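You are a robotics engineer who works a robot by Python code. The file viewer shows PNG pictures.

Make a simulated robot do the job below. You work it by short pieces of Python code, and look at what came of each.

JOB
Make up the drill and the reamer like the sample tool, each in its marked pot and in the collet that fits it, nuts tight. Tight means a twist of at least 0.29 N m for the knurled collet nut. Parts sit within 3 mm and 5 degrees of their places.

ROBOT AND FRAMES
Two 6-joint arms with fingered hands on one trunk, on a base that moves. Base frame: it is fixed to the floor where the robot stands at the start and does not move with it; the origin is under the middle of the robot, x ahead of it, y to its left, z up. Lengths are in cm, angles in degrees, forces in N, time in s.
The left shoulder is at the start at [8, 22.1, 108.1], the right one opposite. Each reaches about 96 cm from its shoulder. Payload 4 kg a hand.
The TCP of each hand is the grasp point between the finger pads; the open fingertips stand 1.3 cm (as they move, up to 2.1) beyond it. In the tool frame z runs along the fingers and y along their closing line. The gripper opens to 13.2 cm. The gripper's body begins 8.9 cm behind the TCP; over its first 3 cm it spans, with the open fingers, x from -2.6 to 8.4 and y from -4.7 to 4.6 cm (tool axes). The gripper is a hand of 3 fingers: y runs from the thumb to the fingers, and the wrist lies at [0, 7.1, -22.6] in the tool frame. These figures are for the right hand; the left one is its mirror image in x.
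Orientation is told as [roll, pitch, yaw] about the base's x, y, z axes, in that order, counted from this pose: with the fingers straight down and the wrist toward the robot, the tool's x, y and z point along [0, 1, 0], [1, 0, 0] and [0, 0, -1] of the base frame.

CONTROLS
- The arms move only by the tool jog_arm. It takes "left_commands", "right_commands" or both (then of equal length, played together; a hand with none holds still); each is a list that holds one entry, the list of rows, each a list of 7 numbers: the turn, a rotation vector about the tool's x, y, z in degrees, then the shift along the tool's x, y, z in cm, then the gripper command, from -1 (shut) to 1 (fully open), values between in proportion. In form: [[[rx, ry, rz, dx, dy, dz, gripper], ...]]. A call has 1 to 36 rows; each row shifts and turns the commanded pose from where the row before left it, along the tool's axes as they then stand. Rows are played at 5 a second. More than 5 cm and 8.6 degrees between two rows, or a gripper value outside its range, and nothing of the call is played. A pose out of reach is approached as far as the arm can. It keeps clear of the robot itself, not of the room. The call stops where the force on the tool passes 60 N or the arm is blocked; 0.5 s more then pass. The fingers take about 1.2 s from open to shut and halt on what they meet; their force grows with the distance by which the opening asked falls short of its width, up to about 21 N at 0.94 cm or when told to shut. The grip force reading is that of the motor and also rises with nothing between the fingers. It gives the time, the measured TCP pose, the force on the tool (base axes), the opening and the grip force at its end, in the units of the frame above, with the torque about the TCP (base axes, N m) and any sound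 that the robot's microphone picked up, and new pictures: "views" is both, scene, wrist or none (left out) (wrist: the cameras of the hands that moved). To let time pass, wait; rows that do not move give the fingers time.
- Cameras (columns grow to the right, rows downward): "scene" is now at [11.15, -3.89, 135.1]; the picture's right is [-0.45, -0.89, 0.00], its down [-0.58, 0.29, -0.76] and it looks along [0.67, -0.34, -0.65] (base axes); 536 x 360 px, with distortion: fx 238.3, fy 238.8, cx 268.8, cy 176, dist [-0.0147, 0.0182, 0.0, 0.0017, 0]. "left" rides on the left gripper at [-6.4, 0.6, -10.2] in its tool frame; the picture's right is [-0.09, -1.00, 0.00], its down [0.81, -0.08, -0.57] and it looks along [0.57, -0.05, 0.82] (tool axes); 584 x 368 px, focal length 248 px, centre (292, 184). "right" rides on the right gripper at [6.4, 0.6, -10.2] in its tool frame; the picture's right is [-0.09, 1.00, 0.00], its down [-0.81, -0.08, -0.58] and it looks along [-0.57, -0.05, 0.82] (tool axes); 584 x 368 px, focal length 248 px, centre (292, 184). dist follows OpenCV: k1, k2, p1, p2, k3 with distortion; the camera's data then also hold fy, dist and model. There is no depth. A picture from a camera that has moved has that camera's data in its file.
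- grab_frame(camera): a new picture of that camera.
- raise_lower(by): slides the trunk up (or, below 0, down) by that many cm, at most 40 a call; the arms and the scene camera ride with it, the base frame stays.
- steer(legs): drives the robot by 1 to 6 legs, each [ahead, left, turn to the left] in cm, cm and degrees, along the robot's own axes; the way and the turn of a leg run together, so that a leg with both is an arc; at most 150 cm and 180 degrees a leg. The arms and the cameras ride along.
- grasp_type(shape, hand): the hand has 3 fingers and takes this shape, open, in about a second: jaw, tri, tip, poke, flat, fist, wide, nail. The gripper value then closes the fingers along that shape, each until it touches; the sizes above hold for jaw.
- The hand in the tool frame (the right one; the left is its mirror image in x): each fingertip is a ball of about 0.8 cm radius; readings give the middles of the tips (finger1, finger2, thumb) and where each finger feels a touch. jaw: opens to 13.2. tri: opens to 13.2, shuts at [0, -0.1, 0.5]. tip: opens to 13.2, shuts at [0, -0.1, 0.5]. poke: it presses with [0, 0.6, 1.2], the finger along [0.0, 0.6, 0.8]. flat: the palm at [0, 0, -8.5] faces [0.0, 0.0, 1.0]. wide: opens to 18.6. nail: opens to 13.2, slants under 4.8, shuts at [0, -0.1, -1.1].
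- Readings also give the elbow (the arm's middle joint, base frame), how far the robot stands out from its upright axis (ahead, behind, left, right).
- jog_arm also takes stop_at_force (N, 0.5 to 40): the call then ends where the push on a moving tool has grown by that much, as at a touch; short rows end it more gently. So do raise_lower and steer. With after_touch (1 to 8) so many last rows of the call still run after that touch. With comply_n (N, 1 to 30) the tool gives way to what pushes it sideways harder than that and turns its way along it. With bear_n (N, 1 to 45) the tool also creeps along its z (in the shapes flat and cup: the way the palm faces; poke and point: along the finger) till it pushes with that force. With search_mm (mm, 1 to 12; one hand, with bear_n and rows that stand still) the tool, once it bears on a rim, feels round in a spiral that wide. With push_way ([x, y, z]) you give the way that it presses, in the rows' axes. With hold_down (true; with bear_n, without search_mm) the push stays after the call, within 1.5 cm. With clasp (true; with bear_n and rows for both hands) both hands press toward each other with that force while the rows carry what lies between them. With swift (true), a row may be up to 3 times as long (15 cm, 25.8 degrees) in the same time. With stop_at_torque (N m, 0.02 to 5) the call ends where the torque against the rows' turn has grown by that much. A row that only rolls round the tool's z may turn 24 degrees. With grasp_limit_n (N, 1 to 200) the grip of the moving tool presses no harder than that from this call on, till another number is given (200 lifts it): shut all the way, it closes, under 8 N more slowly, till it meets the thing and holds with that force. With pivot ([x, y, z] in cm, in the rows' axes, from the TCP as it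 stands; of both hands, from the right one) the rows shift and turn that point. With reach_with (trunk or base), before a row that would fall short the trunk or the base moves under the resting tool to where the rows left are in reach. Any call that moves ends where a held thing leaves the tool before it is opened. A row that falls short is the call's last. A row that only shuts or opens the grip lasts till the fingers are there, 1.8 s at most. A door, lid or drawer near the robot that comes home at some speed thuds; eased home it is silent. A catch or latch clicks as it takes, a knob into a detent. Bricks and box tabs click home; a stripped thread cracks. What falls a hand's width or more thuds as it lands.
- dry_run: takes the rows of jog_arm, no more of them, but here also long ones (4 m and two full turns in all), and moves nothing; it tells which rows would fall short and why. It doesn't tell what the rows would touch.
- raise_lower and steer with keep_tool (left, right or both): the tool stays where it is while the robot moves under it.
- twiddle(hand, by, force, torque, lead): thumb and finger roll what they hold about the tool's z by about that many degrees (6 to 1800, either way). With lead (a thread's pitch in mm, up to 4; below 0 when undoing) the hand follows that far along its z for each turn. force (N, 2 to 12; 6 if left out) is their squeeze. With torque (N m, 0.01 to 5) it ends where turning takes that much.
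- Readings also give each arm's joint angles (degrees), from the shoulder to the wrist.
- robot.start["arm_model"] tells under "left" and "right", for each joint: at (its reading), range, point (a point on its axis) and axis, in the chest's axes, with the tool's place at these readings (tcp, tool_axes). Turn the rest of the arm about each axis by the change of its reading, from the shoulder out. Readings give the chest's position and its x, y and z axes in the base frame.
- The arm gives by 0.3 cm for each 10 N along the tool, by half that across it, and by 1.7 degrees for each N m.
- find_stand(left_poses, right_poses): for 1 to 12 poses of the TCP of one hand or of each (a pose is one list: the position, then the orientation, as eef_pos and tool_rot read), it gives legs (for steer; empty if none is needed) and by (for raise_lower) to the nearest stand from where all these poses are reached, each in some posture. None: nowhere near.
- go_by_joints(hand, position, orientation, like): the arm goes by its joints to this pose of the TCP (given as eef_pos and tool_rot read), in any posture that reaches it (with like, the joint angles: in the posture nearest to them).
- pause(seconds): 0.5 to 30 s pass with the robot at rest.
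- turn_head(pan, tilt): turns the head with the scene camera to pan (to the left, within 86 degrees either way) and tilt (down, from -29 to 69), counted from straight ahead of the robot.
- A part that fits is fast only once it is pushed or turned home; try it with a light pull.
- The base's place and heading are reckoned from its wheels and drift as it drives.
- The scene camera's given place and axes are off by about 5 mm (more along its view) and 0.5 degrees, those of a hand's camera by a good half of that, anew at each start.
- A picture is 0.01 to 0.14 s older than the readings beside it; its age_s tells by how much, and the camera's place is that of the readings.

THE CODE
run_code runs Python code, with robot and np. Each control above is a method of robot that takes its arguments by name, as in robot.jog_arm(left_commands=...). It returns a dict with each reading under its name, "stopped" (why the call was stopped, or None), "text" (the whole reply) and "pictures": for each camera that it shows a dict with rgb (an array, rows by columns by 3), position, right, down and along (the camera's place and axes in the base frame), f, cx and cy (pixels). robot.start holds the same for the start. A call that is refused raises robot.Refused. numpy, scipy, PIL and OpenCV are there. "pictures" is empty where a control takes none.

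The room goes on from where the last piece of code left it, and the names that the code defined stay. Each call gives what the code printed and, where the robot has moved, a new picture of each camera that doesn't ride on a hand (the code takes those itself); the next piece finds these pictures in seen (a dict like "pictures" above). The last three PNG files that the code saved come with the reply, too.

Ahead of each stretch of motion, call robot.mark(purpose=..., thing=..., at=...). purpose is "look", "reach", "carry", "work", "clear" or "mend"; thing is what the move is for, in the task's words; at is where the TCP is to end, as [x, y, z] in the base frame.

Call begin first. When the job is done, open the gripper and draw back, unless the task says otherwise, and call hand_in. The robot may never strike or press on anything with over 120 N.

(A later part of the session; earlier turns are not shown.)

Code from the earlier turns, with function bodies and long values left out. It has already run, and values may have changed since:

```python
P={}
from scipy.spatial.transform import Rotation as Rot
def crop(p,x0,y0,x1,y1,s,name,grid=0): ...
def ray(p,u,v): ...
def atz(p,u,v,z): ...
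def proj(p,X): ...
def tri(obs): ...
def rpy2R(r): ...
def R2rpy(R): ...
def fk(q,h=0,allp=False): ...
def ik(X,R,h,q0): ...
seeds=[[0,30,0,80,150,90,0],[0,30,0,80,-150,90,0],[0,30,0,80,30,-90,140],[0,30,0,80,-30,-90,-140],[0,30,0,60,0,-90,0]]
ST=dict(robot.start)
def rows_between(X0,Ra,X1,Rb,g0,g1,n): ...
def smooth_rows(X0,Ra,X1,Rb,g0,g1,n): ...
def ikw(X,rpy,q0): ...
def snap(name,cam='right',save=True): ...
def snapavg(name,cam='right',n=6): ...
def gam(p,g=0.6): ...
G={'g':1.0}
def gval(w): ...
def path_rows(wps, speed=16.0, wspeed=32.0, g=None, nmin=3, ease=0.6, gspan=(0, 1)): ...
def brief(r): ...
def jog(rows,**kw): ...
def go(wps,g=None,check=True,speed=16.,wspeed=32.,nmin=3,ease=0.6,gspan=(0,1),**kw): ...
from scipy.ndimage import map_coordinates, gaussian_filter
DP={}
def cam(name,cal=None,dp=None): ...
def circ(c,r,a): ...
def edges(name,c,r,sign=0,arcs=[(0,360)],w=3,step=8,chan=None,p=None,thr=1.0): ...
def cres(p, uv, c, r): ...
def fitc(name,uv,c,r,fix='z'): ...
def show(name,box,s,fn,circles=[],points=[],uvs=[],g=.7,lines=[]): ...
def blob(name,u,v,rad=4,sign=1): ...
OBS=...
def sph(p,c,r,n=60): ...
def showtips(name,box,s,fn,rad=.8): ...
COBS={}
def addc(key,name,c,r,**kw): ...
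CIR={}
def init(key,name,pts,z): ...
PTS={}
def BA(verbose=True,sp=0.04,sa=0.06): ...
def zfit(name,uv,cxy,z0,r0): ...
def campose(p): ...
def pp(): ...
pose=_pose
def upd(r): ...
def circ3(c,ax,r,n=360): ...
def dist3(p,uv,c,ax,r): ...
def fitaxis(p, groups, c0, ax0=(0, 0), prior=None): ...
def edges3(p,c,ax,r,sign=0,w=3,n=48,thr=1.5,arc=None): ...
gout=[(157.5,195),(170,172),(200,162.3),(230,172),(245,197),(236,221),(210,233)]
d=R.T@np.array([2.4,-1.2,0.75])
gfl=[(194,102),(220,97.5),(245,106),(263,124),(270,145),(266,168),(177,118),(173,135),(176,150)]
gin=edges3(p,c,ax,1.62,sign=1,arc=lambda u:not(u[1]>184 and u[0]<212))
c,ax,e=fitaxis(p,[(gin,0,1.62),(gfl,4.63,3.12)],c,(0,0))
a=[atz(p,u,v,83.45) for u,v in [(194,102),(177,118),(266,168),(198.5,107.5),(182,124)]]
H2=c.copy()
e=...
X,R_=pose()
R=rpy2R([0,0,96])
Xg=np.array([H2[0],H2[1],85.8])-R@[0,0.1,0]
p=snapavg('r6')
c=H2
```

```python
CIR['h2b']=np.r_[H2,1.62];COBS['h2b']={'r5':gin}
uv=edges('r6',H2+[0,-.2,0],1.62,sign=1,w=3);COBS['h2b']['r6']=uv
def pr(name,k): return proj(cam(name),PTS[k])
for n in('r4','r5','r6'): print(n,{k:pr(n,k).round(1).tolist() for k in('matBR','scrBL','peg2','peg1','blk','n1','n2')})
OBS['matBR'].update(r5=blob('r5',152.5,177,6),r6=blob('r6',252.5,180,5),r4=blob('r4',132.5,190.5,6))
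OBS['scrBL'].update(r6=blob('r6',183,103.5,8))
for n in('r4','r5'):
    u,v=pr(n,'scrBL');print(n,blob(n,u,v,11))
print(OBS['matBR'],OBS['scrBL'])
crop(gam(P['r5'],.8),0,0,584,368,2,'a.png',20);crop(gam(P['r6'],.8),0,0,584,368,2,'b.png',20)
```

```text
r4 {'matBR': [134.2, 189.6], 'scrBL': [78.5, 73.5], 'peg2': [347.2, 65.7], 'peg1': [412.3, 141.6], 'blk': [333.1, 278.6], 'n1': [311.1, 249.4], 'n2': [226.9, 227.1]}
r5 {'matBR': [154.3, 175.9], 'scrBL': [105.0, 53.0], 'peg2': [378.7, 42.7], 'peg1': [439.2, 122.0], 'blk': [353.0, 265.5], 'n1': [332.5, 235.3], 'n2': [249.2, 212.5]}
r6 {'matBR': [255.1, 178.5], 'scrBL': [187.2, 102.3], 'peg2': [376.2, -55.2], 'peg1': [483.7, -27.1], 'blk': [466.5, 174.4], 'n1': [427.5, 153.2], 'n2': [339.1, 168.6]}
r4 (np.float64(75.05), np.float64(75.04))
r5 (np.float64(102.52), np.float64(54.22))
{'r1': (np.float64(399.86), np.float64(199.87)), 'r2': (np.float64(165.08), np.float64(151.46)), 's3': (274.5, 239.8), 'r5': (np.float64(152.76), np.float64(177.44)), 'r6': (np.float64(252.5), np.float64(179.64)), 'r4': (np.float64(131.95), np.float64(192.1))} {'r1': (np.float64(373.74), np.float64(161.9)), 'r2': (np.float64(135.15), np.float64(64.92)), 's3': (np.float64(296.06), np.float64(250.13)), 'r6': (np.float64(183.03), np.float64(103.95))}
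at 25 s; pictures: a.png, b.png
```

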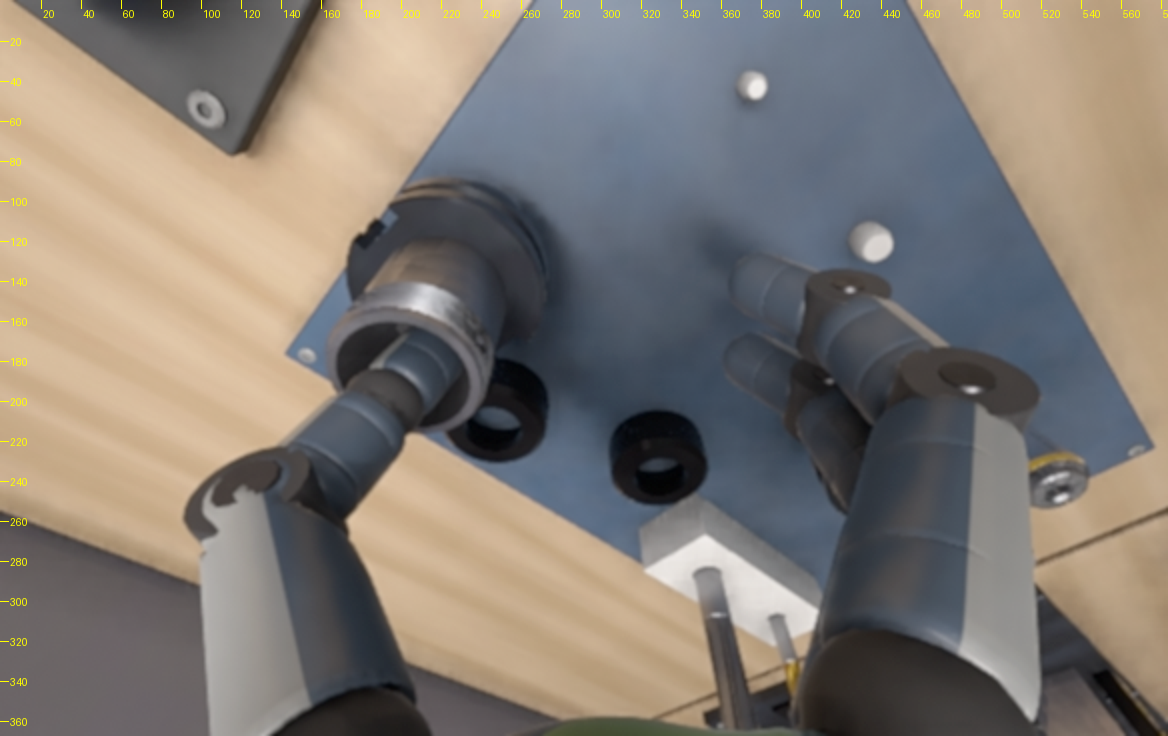

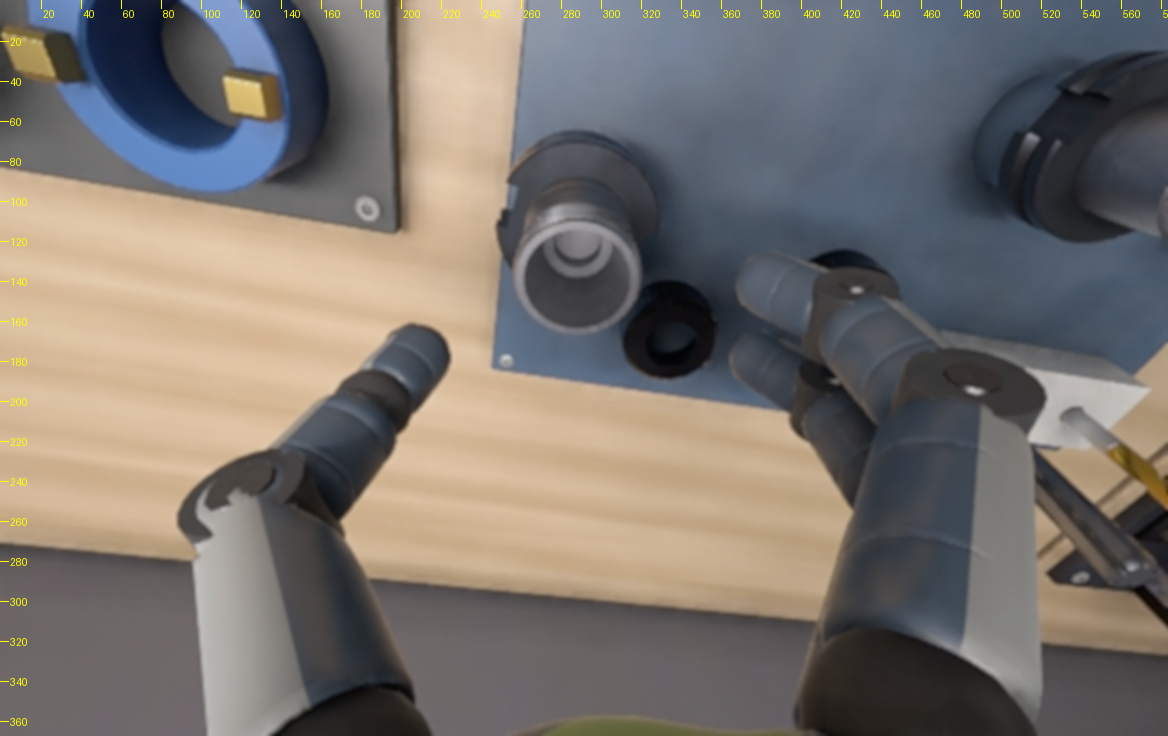

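```python
OBS['scrBL'].update(r5=blob('r5',102.5,54.2,11),r4=blob('r4',75,75,11))
OBS['blk'].update(r5=(352.5,266.3))
OBS['keyDL'].update(r6=(122.3,46.7))
for k in('n1','n2'): OBS.pop(k,None)
uv=edges('r6',CIR['potDin'][:3]+[0,-.2,0],2.41,sign=1,w=4,chan=[-.5,0,1],arcs=[(-60,50)],step=6);COBS['potDin']['r6']=uv
# nuts: top hole
CIR['n2']=np.r_[PTS['n2'],1.3];CIR['n1']=np.r_[PTS['n1'],1.3]
SAMEZ=[['scrBL','scrFL','scrFR'],['potDin','potRin'],['matBR','matFR'],['keyDL','keyDR','keyRL','keyRR'],['h2in','h2b'],['blk','rbase','dbase']]
BA()
show('r6',(0,0,200,125),5,'a.png',circles=[(CIR['potDin'][:3],CIR['potDin'][3])],uvs=uv,points=[PTS['keyDL'],PTS['keyDR'],PTS['scrBL']])
```

```text
big potDin r6 1.27
cal [-0.01 -0.15 -0.48 -0.06  0.06  0.42] +- [0.1  0.17 0.26 0.17 0.14 0.17] scene [ 0.08  0.18  0.45 -0.22 -0.1  -0.3 ] cost 76.9
scrBL [ 70.52 -44.19  79.03]
matBR [ 79.37 -38.57  78.7 ]
peg1 [ 61.21 -20.9   79.71]
peg2 [ 59.78 -28.73  79.56]
blk [ 76.98 -16.62  81.43]
matFR [ 54.61 -34.11  78.7 ]
scrFL [ 59.7  -42.08  79.03]
keyDL [ 65.33 -45.35  83.6 ]
keyDR [ 64.14 -51.65  83.6 ]
keyRL [ 63.08 -57.52  83.6 ]
keyRR [ 61.88 -64.07  83.6 ]
scrFR [ 53.26 -77.19  79.03]
rbase [ 79.82 -14.03  81.44]
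dbase [81.11 -7.14 81.44]
h2in [ 63.26 -28.68  88.4    1.61]
potDin [ 64.65 -48.57  82.71   2.37]
potRin [ 62.42 -60.72  82.71   2.41]
h2b [ 69.86 -34.35  88.4    1.62]
at 25 s; pictures: a.png
```

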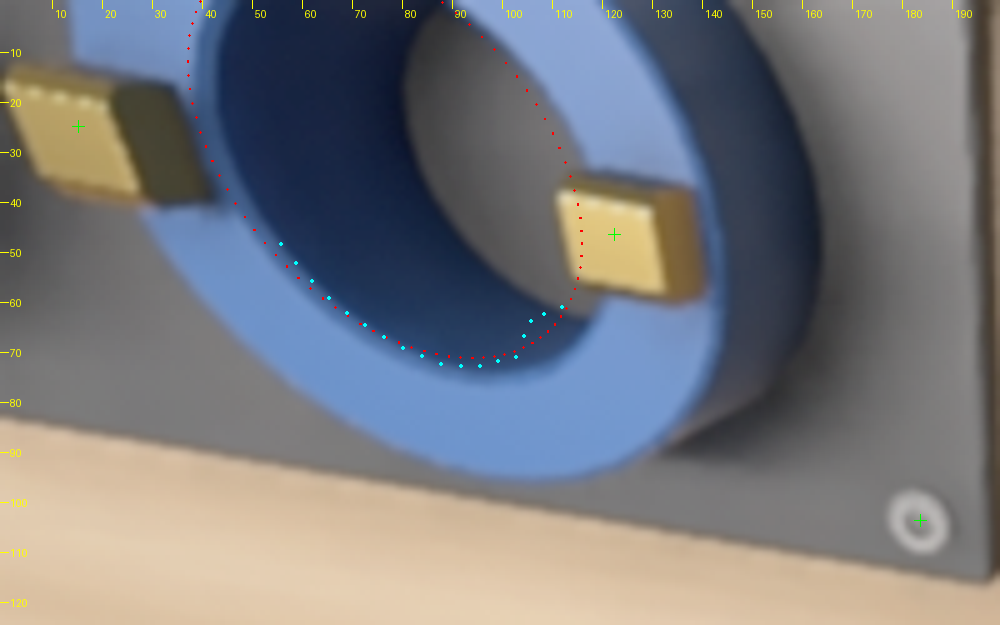

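```python
pts=[(42.5,10),(44,28),(52,44),(65,59),(80,70),(98,75.5),(113,72),(119.5,62),(113,25),(104,12),(95,2)]
c,r_,e=fitc('r6',pts,CIR['potDin'][:3]-[0,0,.4],2.42);print(c,r_,e)
uv=edges('r6',c,r_,sign=1,w=2.5,chan=[-.5,0,1],arcs=[(-70,55),(110,150),(230,245)],step=6);COBS['potDin']['r6']=uv
OBS['keyDL']['r6']=(122,48.5);OBS['keyDR']['r6']=(14.5,27.5)
BA()
show('r6',(0,0,200,125),5,'a.png',circles=[(CIR['potDin'][:3],CIR['potDin'][3])],uvs=uv,points=[PTS['keyDL'],PTS['keyDR'],PTS['scrBL']])
print({k:v.round(2) for k,v in DP.items()})
```

```text
[ 64.89 -48.58  82.31] 2.482967158143408 0.3980531463707517
  big keyDL r1 [-0.2   1.08]
cal [-0.07 -0.15 -0.49 -0.18  0.14  0.48] +- [0.1  0.17 0.26 0.17 0.13 0.17] scene [ 0.07  0.15  0.47 -0.2  -0.1  -0.29] cost 30.1
scrBL [ 70.55 -44.18  79.05]
matBR [ 79.4  -38.56  78.74]
peg1 [ 61.26 -20.91  79.79]
peg2 [ 59.83 -28.73  79.62]
blk [ 76.99 -16.65  81.55]
matFR [ 54.66 -34.11  78.74]
scrFL [ 59.76 -42.08  79.05]
keyDL [ 65.45 -45.37  83.64]
keyDR [ 64.29 -51.69  83.64]
keyRL [ 63.13 -57.54  83.64]
keyRR [ 61.93 -64.08  83.64]
scrFR [ 53.32 -77.19  79.05]
rbase [ 79.85 -14.04  81.56]
dbase [81.13 -7.16 81.56]
h2in [ 63.29 -28.7   88.49   1.61]
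potDin [ 64.88 -48.5   82.39   2.43]
potRin [ 62.62 -60.8   82.39   2.44]
h2b [ 69.84 -34.37  88.49   1.61]
{'r1': array([ 0.  , -0.  ,  0.02, -0.01, -0.02,  0.02]), 'r2': array([ 0.05, -0.02,  0.01, -0.03, -0.06,  0.02]), 'r4': array([-0.01,  0.  , -0.02,  0.02,  0.03, -0.01]), 'r5': array([-0.02,  0.01,  0.01, -0.01,  0.01, -0.02]), 'r6': array([-0.01,  0.02, -0.02,  0.05,  0.01, -0.02])}
at 25 s; pictures: a.png
```

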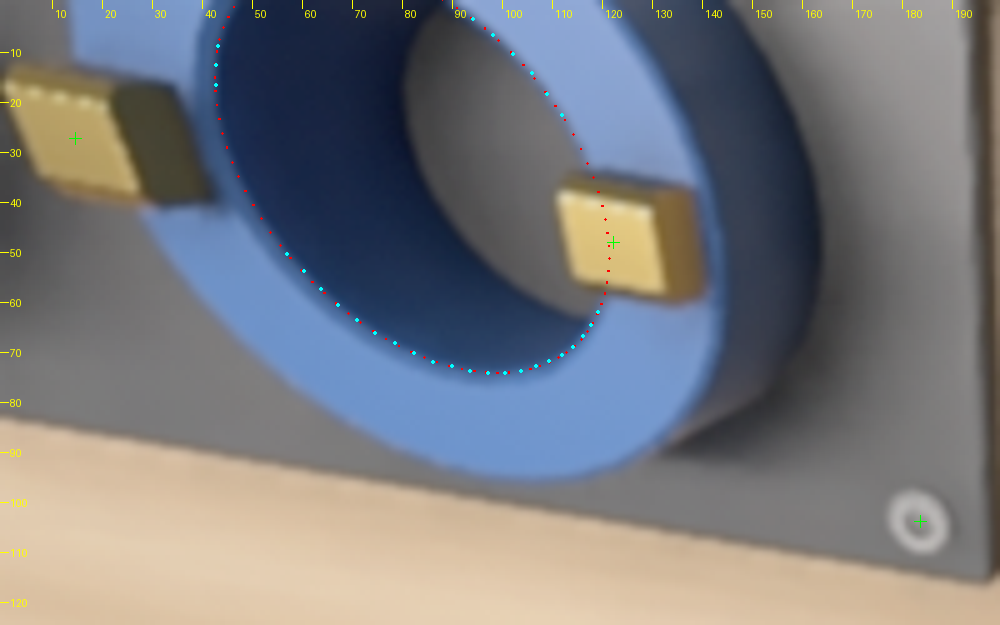

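```python
H2=CIR['h2b'][:3].copy();R=rpy2R([0,0,96])
Xg=np.array([H2[0],H2[1],86.1])-R@[0,0.1,0]
robot.mark(purpose='reach',thing='tool holder',at=Xg.tolist())
r=go([(Xg,R)],g=gval(6),speed=8,stop_at_force=5)
if not r['stopped']:
    r=jog([[0,0,0,0,0,0,-1]])
pp();p=snapavg('r7');p['tips']=ST['right_fingertips'];c=H2
show('r7',(190,60,420,260),5,'a.png',circles=[(c,1.62),(c-[0,0,4.63],3.12)])
```

```text
{'stopped': None, 'clock': 27.4, 'eef_pos': [69.8, -34.41, 86.15], 'tool_rot': [0.1, 0.0, 95.8], 'force': [0.4, -0.4, 0.3], 'ft_torque': [0.01, 0.01, 0.02], 'opening': 5.99, 'grip_force': 0.0, 'fingertips': [[1.22, 3.78, 0.47], [-1.15, 3.75, 0.56], [0.01, -3.95, 0.43]], 'joint angles': [0.6, 11.9, 0.0, 89.1, 140.2, 94.4, 78.2], "right joints allow a turn about the tool's z of": [30.0, -50.0]}
{'stopped': None, 'clock': 29.5, 'eef_pos': [69.81, -34.65, 86.15], 'tool_rot': [0.0, -0.1, 95.7], 'force': [0.3, -0.6, -0.4], 'mean force': [-0.22, -0.35, -0.02], 'ft_torque': [0.01, 0.02, -0.08], 'opening': 3.37, 'grip_force': 20.4, 'fingertips': [[1.17, 2.15, 0.54], [-1.25, 2.23, 0.36], [-0.01, -2.54, 0.35]], 'touch': [[0.9, 1.76, 0.37], [-0.85, 1.82, 0.4], [-0.1, -1.92, 0.28]], 'joint angles': [0.6, 11.9, 0.0, 89.0, 140.2, 94.3, 78.3], "right joints allow a turn about the tool's z of": [30.0, -50.0]}
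true [ 69.82 -34.49  85.91] [-0.06  0.   95.79]
at 29 s; pictures: scene, a.png
```

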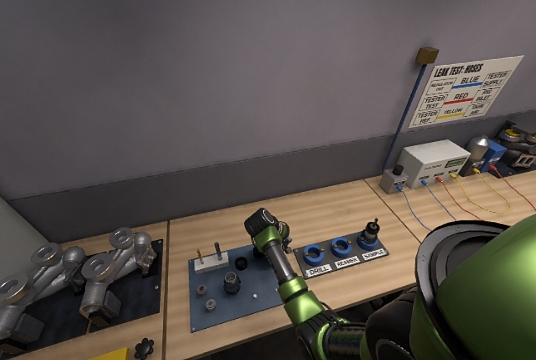

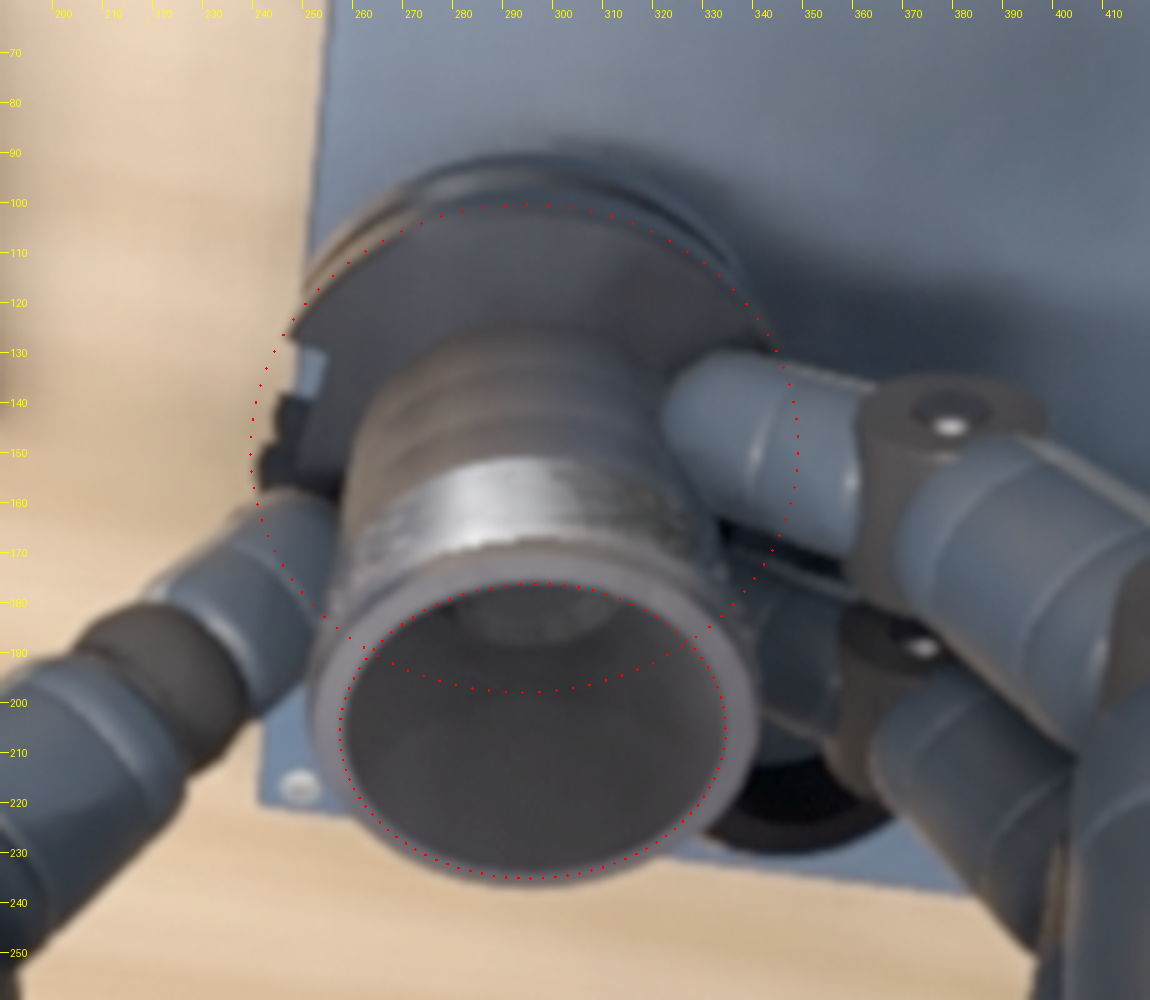

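```python
p=cam('r7');X,R=p['X'],p['R']
uv=edges('r7',H2,1.62,sign=1,w=3);c,_,e=fitc('r7',uv,H2,1.615,fix='r');print(c,e,'in tool',R.T@(c-X))
def az(q,c): return np.degrees(np.arctan2(q[1]-c[1],q[0]-c[0]))
zf=c[2]-4.63
for n,uvs in dict(r7=[(247.7,127.3),(255,130.7),(249,154),(241.5,152)],r6=[(252.8,90),(248,111.5),(258.5,92.7),(253,113),(328.5,115.5)],r5=[(194,102),(177,118),(198.5,107.5),(182,124)]).items():
    print(n,[round(az(atz(cam(n),u,v,zf),c),1) for u,v in uvs])
d=CIR['potDin'][:2]-CIR['potRin'][:2];print('row az',np.degrees(np.arctan2(d[1],d[0])))
d=PTS['scrBL']-PTS['scrFL'];print('plate az',np.degrees(np.arctan2(d[1],d[0]))+90)
HT=R.T@(H2-X)
Rp=rpy2R([0,0,95.8+8.1]);pot=CIR['potRin'][:3]
Xh=np.array([pot[0],pot[1],95.2])-Rp@HT
robot.mark(purpose='carry',thing='tool holder into the REAMER pot',at=(Xh-[0,0,6]).tolist())
go([(X+[0,0,4],R),(X+[-1,-4,8],R),(Xh+[.6,3,1.2],Rp),(Xh,Rp)],speed=13)
pp();p=snapavg('r8');p['tips']=ST['right_fingertips']
show('r8',(190,20,420,260),4,'a.png',circles=[(pot,2.43),(p['X']+p['R']@HT,1.62)],points=[PTS['keyRL'],PTS['keyRR']])
```

```text
[ 69.69 -34.37  88.71] 0.8374348213053512 in tool [ 0.11  0.13 -2.8 ]
r7 [np.float64(-123.7), np.float64(-124.7), np.float64(-91.5), np.float64(-93.7)]
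r6 [np.float64(-123.7), np.float64(-92.5), np.float64(-125.1), np.float64(-90.4), np.float64(86.7)]
r5 [np.float64(-124.2), np.float64(-94.9), np.float64(-125.3), np.float64(-91.2)]
row az 79.59952062743812
plate az 78.97424994192188
{'stopped': None, 'clock': 33.1, 'eef_pos': [62.66, -61.04, 92.68], 'tool_rot': [0.2, -0.3, 104.0], 'force': [0.4, -0.3, -10.6], 'ft_torque': [0.01, 0.0, 0.03], 'opening': 3.3, 'grip_force': 20.8, 'fingertips': [[1.17, 2.15, 0.54], [-1.23, 2.18, 0.56], [-0.01, -2.54, 0.35]], 'touch': [[0.82, 1.75, 0.51], [-0.81, 1.64, 0.55], [-0.13, -1.87, 0.23]], 'joint angles': [35.8, 14.6, 0.0, 96.6, 155.0, 79.8, 37.7], "right joints allow a turn about the tool's z of": [60.0, -10.0]}
true [ 62.6  -61.01  92.6 ] [  0.08  -0.29 104.06]
at 33 s; pictures: scene, a.png
```

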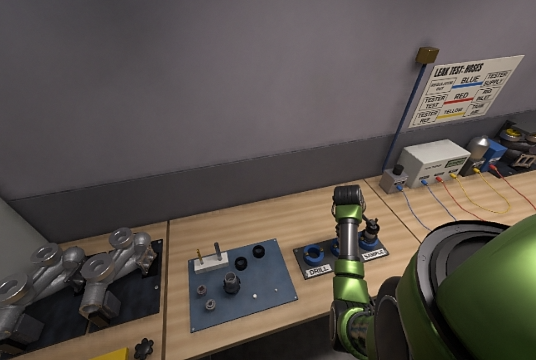

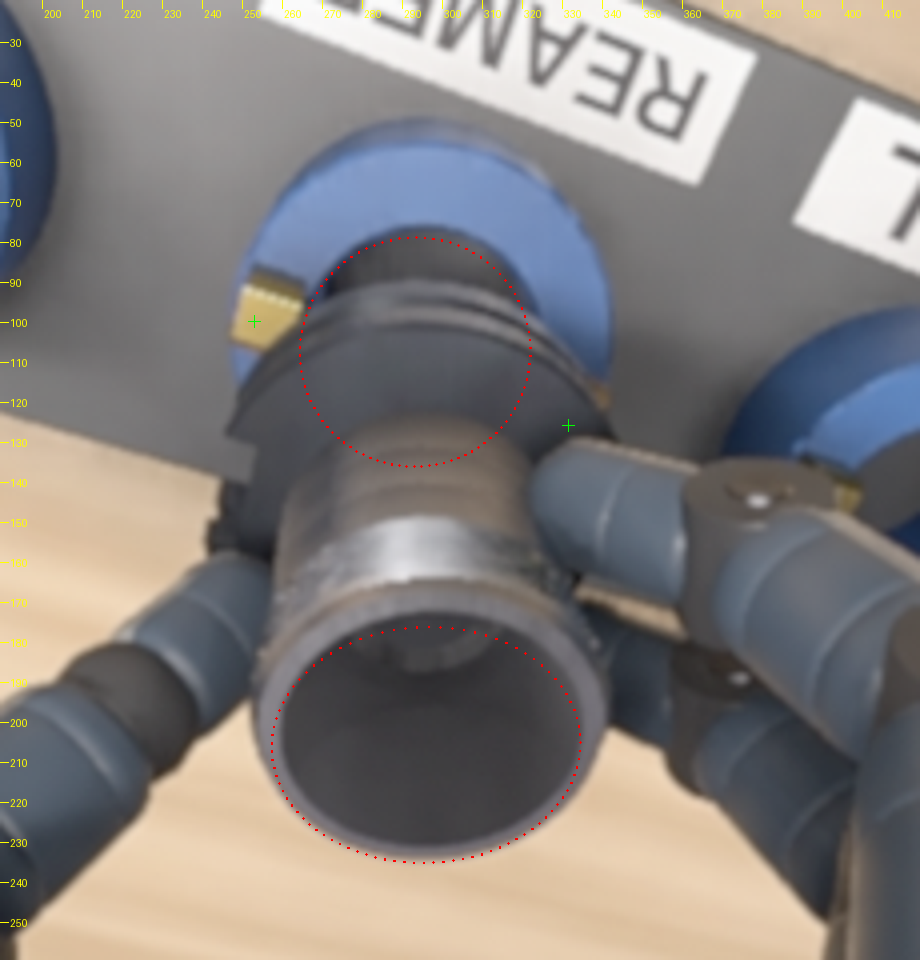

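```python
p=cam('r8');X,R=p['X'],p['R'];c0=X+R@HT-[0,0,.25]
gin=edges3(p,c0,np.array([0,0,1.]),1.615,sign=1,w=4)
gfl=[(246,127.5),(256,114),(270,104.5),(292,100),(315,105),(332,118),(341,130)]
c,ax,e=fitaxis(p,[(gin,0,1.615),(gfl,4.63,3.12)],c0);print(c,ax,e,'tool',R.T@(c-X),'foot',c-9.9*ax)
pot=CIR['potRin'][:3]
uvi=edges('r8',pot+[-.1,.1,0],2.43,sign=1,w=3,chan=[-.5,0,1],arcs=[(135,260)],step=6)
ci,ri,e=fitc('r8',uvi,pot,2.43,fix='zr');print('pot inner',ci,e)
pts=[(249.5,88),(262,68),(278,57.5),(297,54.3),(318,60),(333,74),(341,93),(342,108),(247,112)]
co,ro,e=fitc('r8',pts,pot,4);print('pot outer',co,ro,e)
kk=atz(p,256,100,83.64);print('key',kk,az(kk,ci))
print('slot',[round(az(atz(p,u,v,c[2]-4.63),c-4.63*ax),1) for u,v in [(246,127.5),(253.5,131),(248,154),(241,152.5)]])
show('r8',(220,30,370,250),5,'a.png',circles=[(ci,2.43),(co,ro)],uvs=np.vstack([uvi,gin,proj(p,circ3(c-4.63*ax,ax,3.12,50)),proj(p,circ3(c-9.9*ax,ax,2.3,50))]))
```

```text
[ 62.45 -60.88  95.22] [-0.05  0.04  1.  ] 0.2781703509234663 tool [ 0.12  0.17 -2.62] foot [ 62.95 -61.23  85.34]
pot inner [ 62.37 -60.68  82.39] 0.2036170001513929
pot outer [ 62.45 -60.73  82.39] 3.99490018538244 0.32959258802185787
key [ 61.89 -63.86  83.64] -98.53120257742425
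slot [np.float64(-118.1), np.float64(-119.6), np.float64(-86.2), np.float64(-87.5)]
at 33 s; pictures: a.png
```

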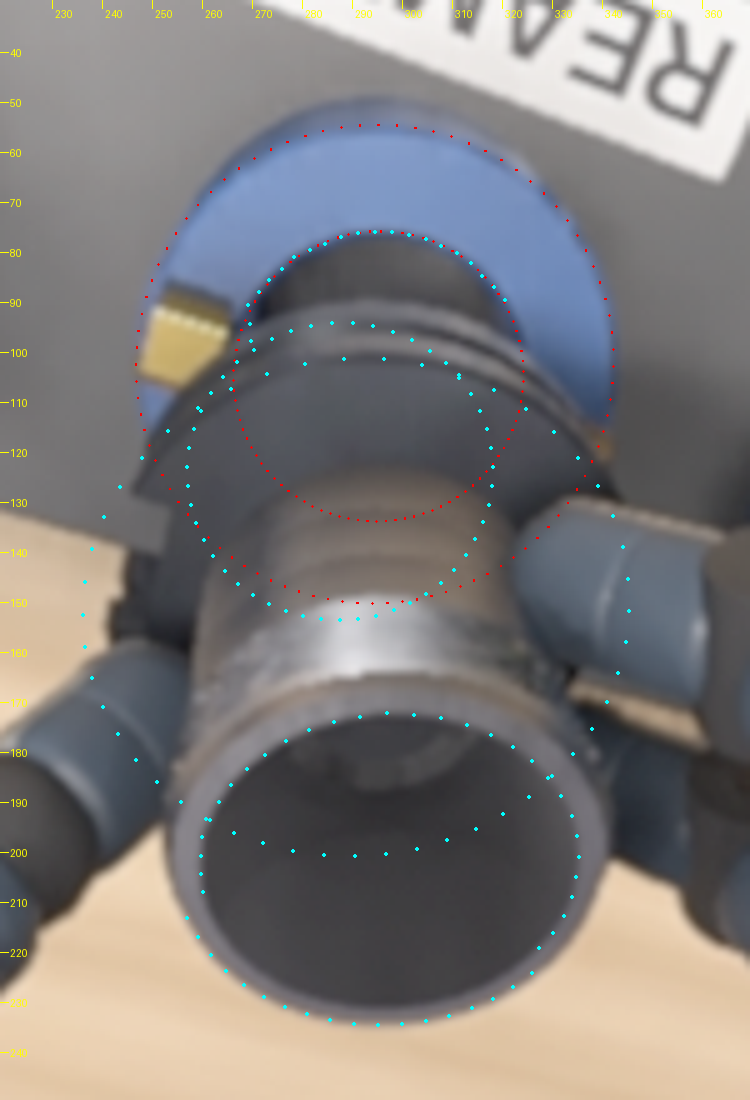

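```python
Z=np.array([0,0,1.])
def holderfit(name,c0,ax0=Z,extra=None,fn=None,arcf=lambda u:u[1]<128):
    p=cam(name);c,ax=np.array(c0,float),ax0
    for w in(2.2,1.5,1.5):
        gin=edges3(p,c,ax,1.6,sign=1,w=w,thr=1)
        gfl=edges3(p,c-4.63*ax,ax,3.12,sign=1,w=w,n=90,arc=arcf,thr=1)
        c,ax,e=fitaxis(p,[(gin,0,1.6),(gfl,4.63,3.12)]+(extra or []),c,ax[:2])
    if fn: show(name,(220,70,370,250),6,fn,uvs=np.vstack([gin,gfl]))
    print(name,'top',c,'ax',ax.round(3).tolist(),round(e,2),'tool',p['R'].T@(c-p['X']),'foot',c-9.9*ax)
    return c,ax
holderfit('r7',H2,fn='a.png',arcf=lambda u:u[1]<128 and (u[0]<275 or u[0]>312))
p=cam('r8');c,ax=holderfit('r8',p['X']+p['R']@HT+[-.05,.05,-.2],fn='b.png',arcf=lambda u:u[1]<128 and (u[0]<275 or u[0]>312))
```

```text
r7 top [ 69.82 -34.36  88.45] ax [-0.008, 0.002, 1.0] 0.15 tool [-0.02  0.13 -2.55] foot [ 69.9  -34.37  78.55]
r8 top [ 62.53 -60.85  95.  ] ax [-0.021, 0.012, 1.0] 0.1 tool [ 0.03  0.19 -2.4 ] foot [ 62.74 -60.97  85.1 ]
at 33 s; pictures: a.png, b.png
```

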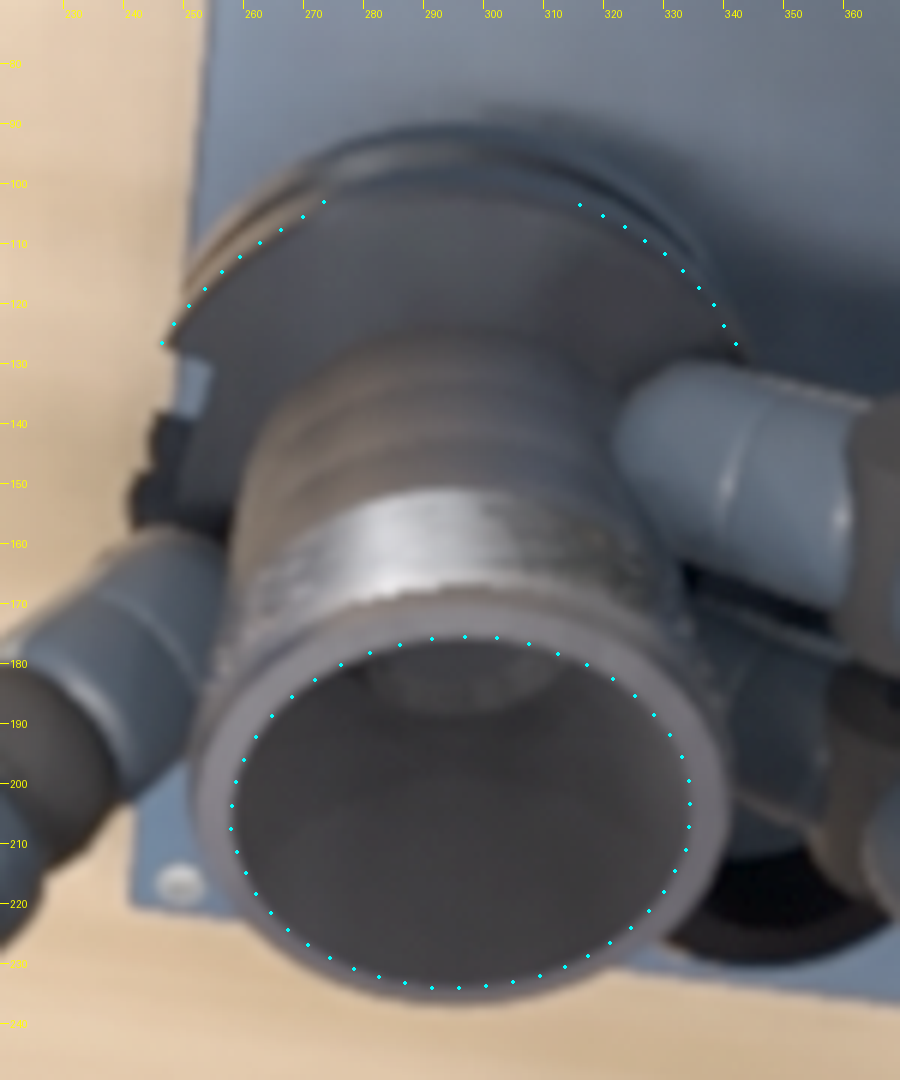

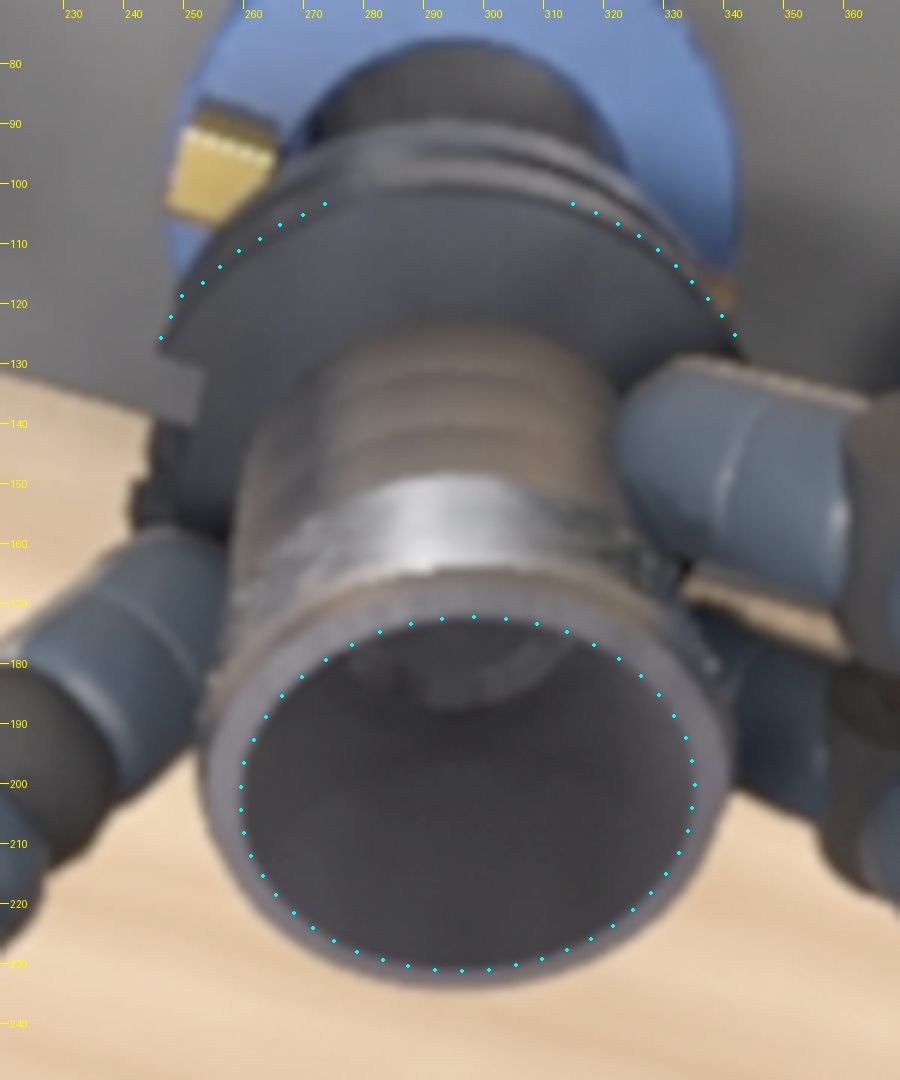

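```python
X,R=pose();potR=np.array([62.42,-60.72,82.39])
top=np.array([62.54,-60.86,95.02]);ax=np.array([-.013,.010,1]);ax/=np.linalg.norm(ax)
Q=Rot.from_euler('z',1.5,degrees=True).as_matrix()@Rot.from_rotvec(np.cross(ax,Z)).as_matrix()
Rn=Q@R;off=Q@(X-top)
def at(z): return np.array([potR[0],potR[1],z])+off
r=go([(at(93.3),Rn),(at(88.0),Rn)],speed=5,stop_at_force=7,ease=.2)
pp();p=snapavg('r9');show('r9',(200,40,400,250),5,'a.png')
holderfit('r9',p['X']-off,arcf=lambda u:u[1]<128 and (u[0]<275 or u[0]>312))
```

```text
{'stopped': "stopped in row 7 (right hand): the force on the tool changed by as much as was asked; the commanded pose now lies on the row's line, as far along as the tool got", 'clock': 36.2, 'eef_pos': [62.59, -60.81, 87.45], 'tool_rot': [0.8, -0.8, 105.0], 'force': [-1.8, 0.2, -11.9], 'ft_torque': [0.01, 0.03, -0.24], 'opening': 3.29, 'grip_force': 21.2, 'fingertips': [[1.17, 2.15, 0.54], [-1.2, 2.17, 0.47], [-0.01, -2.54, 0.35]], 'touch': [[0.99, 1.72, 0.53], [-0.81, 1.66, 0.41], [-0.05, -2.05, 0.35]], 'joint angles': [35.7, 13.1, 0.0, 90.2, 154.7, 72.9, 40.0], "right joints allow a turn about the tool's z of": [80.0, -10.0], 'stopped in row 7 (right hand)': "the force on the tool changed by as much as was asked; the commanded pose now lies on the row's line, as far along as the tool got"}
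true [ 62.47 -60.85  87.41] [  0.53  -0.78 105.06]
r9 top [ 62.37 -60.72  89.99] ax [-0.005, 0.007, 1.0] 0.33 tool [ 0.08  0.18 -2.58] foot [ 62.42 -60.79  80.09]
at 36 s; pictures: scene, a.png
```

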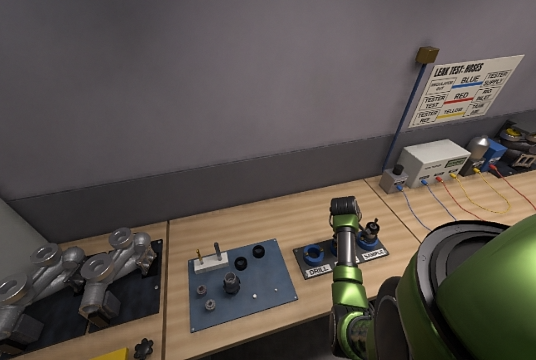

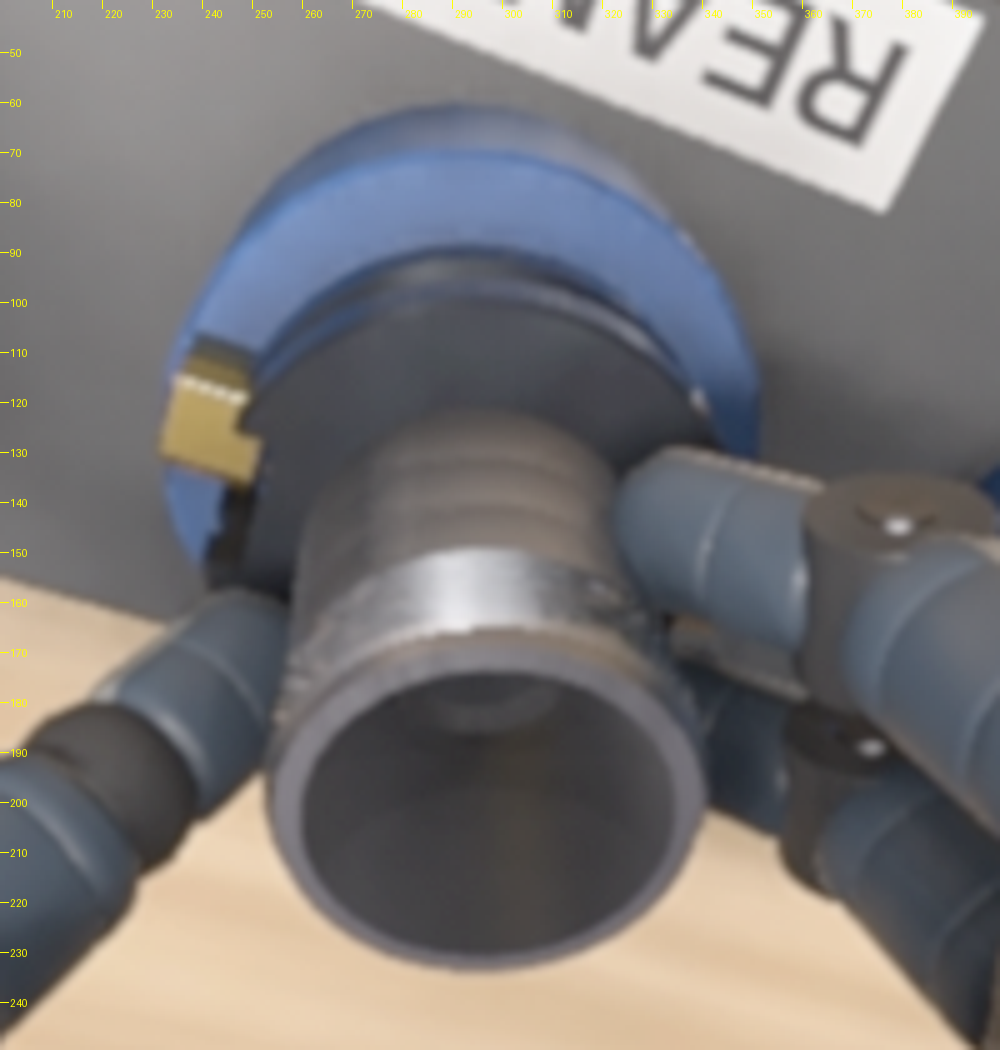

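```python
p=cam('r9');c=p['X']-off;print(c)
c=np.array([62.42,-60.72,89.85])
for u,v in [(234.5,115),(248.5,118.3),(232,130.5),(249,136.3),(238.5,106),(250,109.5)]:
    q=atz(p,u,v,83.64 if v>112 else 82.39);print('key',q,round(az(q,c),1),np.linalg.norm((q-c)[:2]).round(2))
for u,v in [(246.3,125.5),(251.8,127.5),(247.5,152),(240.8,150)]:
    q=atz(p,u,v,85.22);print('slot',q,round(az(q,c),1),np.linalg.norm((q-c)[:2]).round(2))
show('r9',(220,95,280,170),14,'a.png',g=.5)
```

```text
[ 62.44 -60.72  89.84]
key [ 61.24 -64.44  83.64] -107.6 3.9
key [ 61.31 -63.61  83.64] -110.9 3.1
key [ 62.24 -64.56  83.64] -92.7 3.84
key [ 62.46 -63.51  83.64] -89.2 2.79
key [ 61.09 -64.41  82.39] -109.8 3.92
key [ 61.2  -63.68  82.39] -112.4 3.2
slot [ 61.13 -63.55  85.22] -114.5 3.11
slot [ 61.2  -63.25  85.22] -115.8 2.81
slot [ 62.71 -63.38  85.22] -83.7 2.68
slot [ 62.64 -63.77  85.22] -85.8 3.06
at 36 s; pictures: a.png
```

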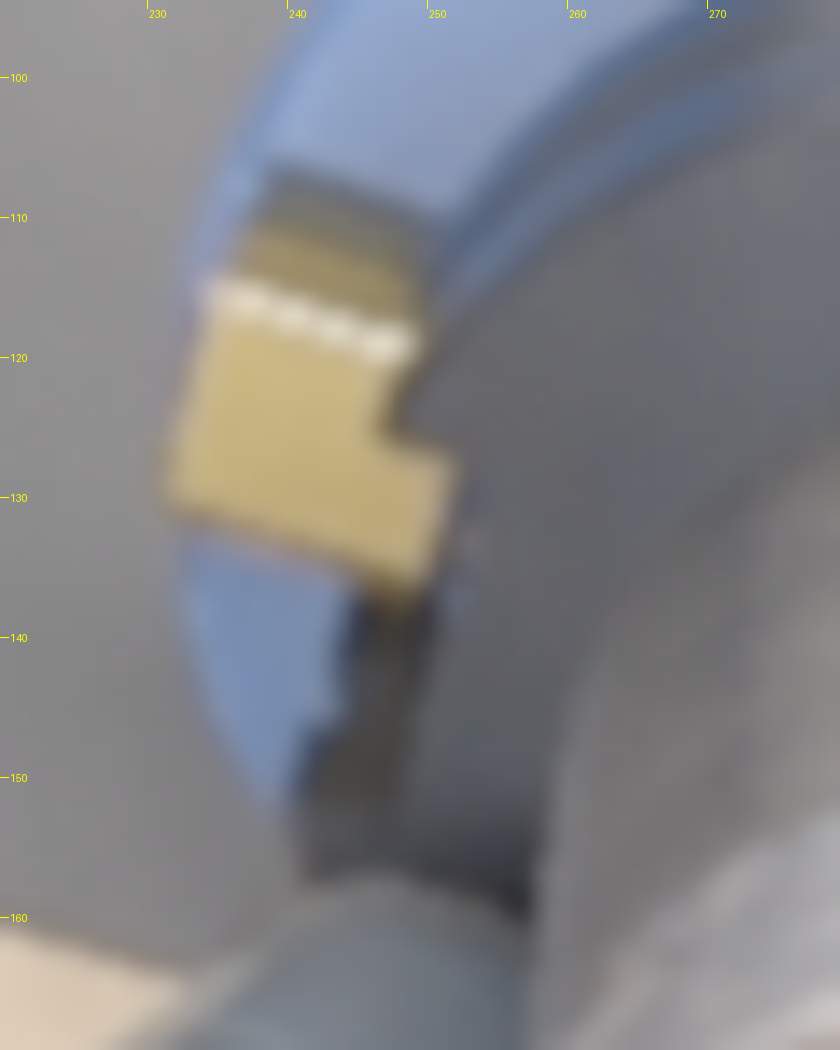

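```python
X,R=pose();Rn2=Rot.from_euler('z',-0.7,degrees=True).as_matrix()@R
r=go([(X+[-.03,0,-1.7],Rn2)],speed=2,stop_at_force=13,ease=0)
pp();p=snapavg('r10');show('r10',(200,40,400,250),5,'a.png')
holderfit('r10',p['X']-off,arcf=lambda u:u[1]<128 and (u[0]<275 or u[0]>312))
```

```text
{'stopped': "stopped in row 5 (right hand): the force on the tool changed by as much as was asked; the commanded pose now lies on the row's line, as far along as the tool got", 'clock': 37.9, 'eef_pos': [62.48, -60.93, 87.04], 'tool_rot': [0.6, -0.7, 104.5], 'force': [-2.5, 0.3, -5.5], 'ft_torque': [0.03, 0.01, -0.19], 'opening': 3.33, 'grip_force': 20.9, 'fingertips': [[1.17, 2.15, 0.54], [-1.18, 2.09, 0.4], [-0.01, -2.54, 0.35]], 'touch': [[0.98, 1.75, 0.53], [-0.8, 1.69, 0.39], [-0.12, -2.02, 0.25]], 'joint angles': [35.8, 13.1, 0.0, 89.1, 154.4, 72.1, 40.8], "right joints allow a turn about the tool's z of": [80.0, -10.0], 'stopped in row 5 (right hand)': "the force on the tool changed by as much as was asked; the commanded pose now lies on the row's line, as far along as the tool got"}
true [ 62.65 -60.95  86.95] [  0.56  -0.72 104.55]
r10 top [ 62.6  -60.83  89.35] ax [-0.009, 0.001, 1.0] 0.11 tool [ 0.03  0.16 -2.4 ] foot [ 62.69 -60.84  79.45]
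at 38 s; pictures: scene, a.png
```

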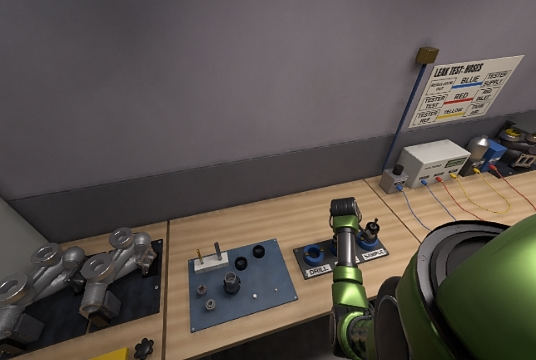

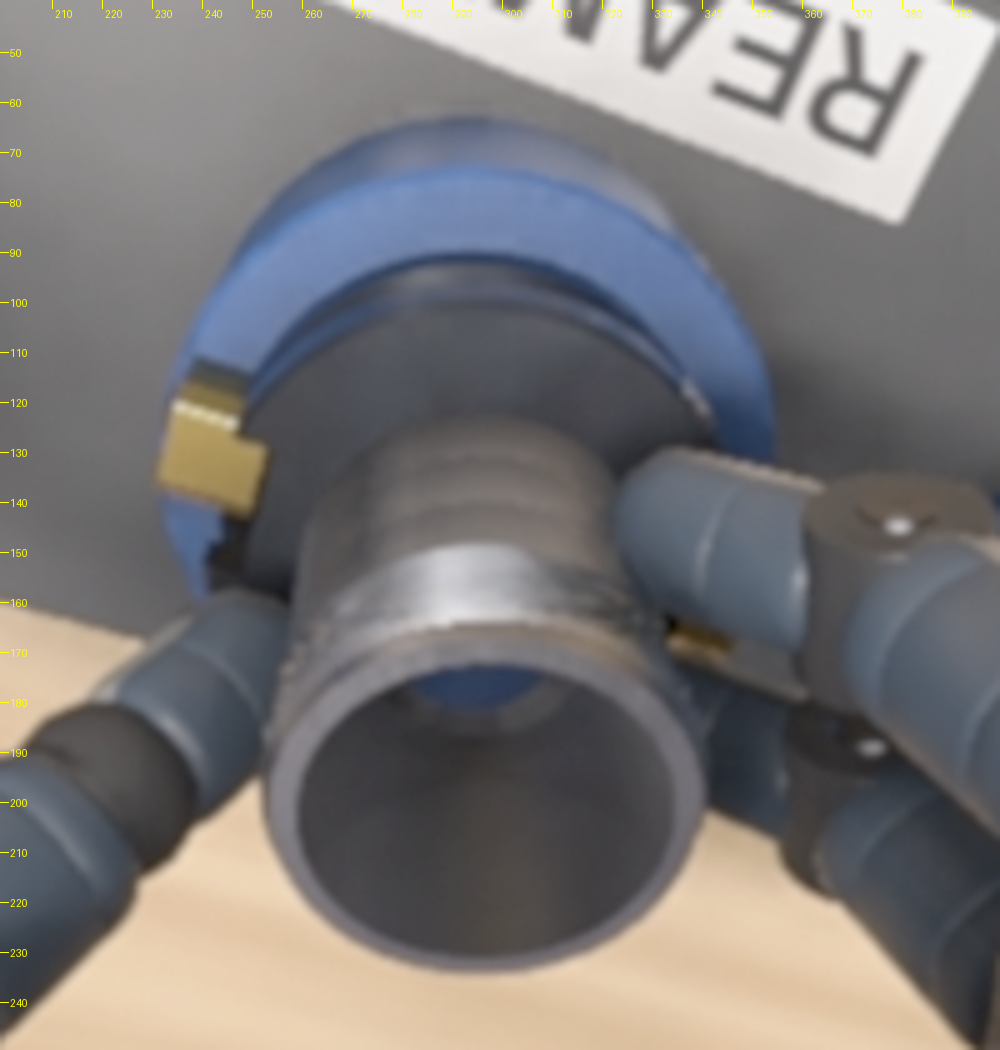

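```python
d=np.array([62.5,-60.76])-CIR['potDin'][:2];cS=np.r_[np.array([62.5,-60.76])+d,82.39];print(cS)
pS=[(133,118),(140,104),(157,97.3),(178,103),(191,116),(197,133),(193,146)]
cS,rS,e=fitc('r1',pS,cS,4,fix='zr');print('sample pot',cS,e)
print('flange top',zfit('r1',[(133,124),(142,114),(155,110.5),(168,113),(179,122),(183,143),(175,153)],cS,85,3.1))
print('flange bottom',zfit('r1',[(141,111),(157,105.5),(172,109),(183,119)],cS,83,3.1))
print('nut top',zfit('r1',[(112,148),(118,139),(130,135.5),(145,140),(156,150),(160,161),(120,164),(136,173)],cS,90.5,2.5))
print('nut bottom',zfit('r1',[(128,129.5),(138,127),(152,131),(164,141),(169,153)],cS,88,2.5))
print('collet face',zfit('r1',[(122,153),(130,146),(141,150),(148.5,161),(142,168)],cS,90.5,1.3))
o,dd=ray(cam('r1'),110,181);t=np.dot(cS[:2]-o[:2],dd[:2])/np.dot(dd[:2],dd[:2]);print('tip',o+t*dd)
show('r1',(95,80,215,195),8,'a.png',circles=[(cS,4),([*cS[:2],84.7],3.12)])
crop(gam(P['r10'],.6),0,0,584,368,2,'b.png',20)
```

```text
[ 60.12 -73.02  82.39]
sample pot [ 60.35 -73.    82.39] 0.35345093458232146
flange top [84.19  3.01]
flange bottom [83.07  3.23]
nut top [90.01  2.36]
nut bottom [88.08  2.48]
collet face [90.33  1.31]
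tip [ 60.31 -73.03  94.75]
at 38 s; pictures: a.png, b.png
```

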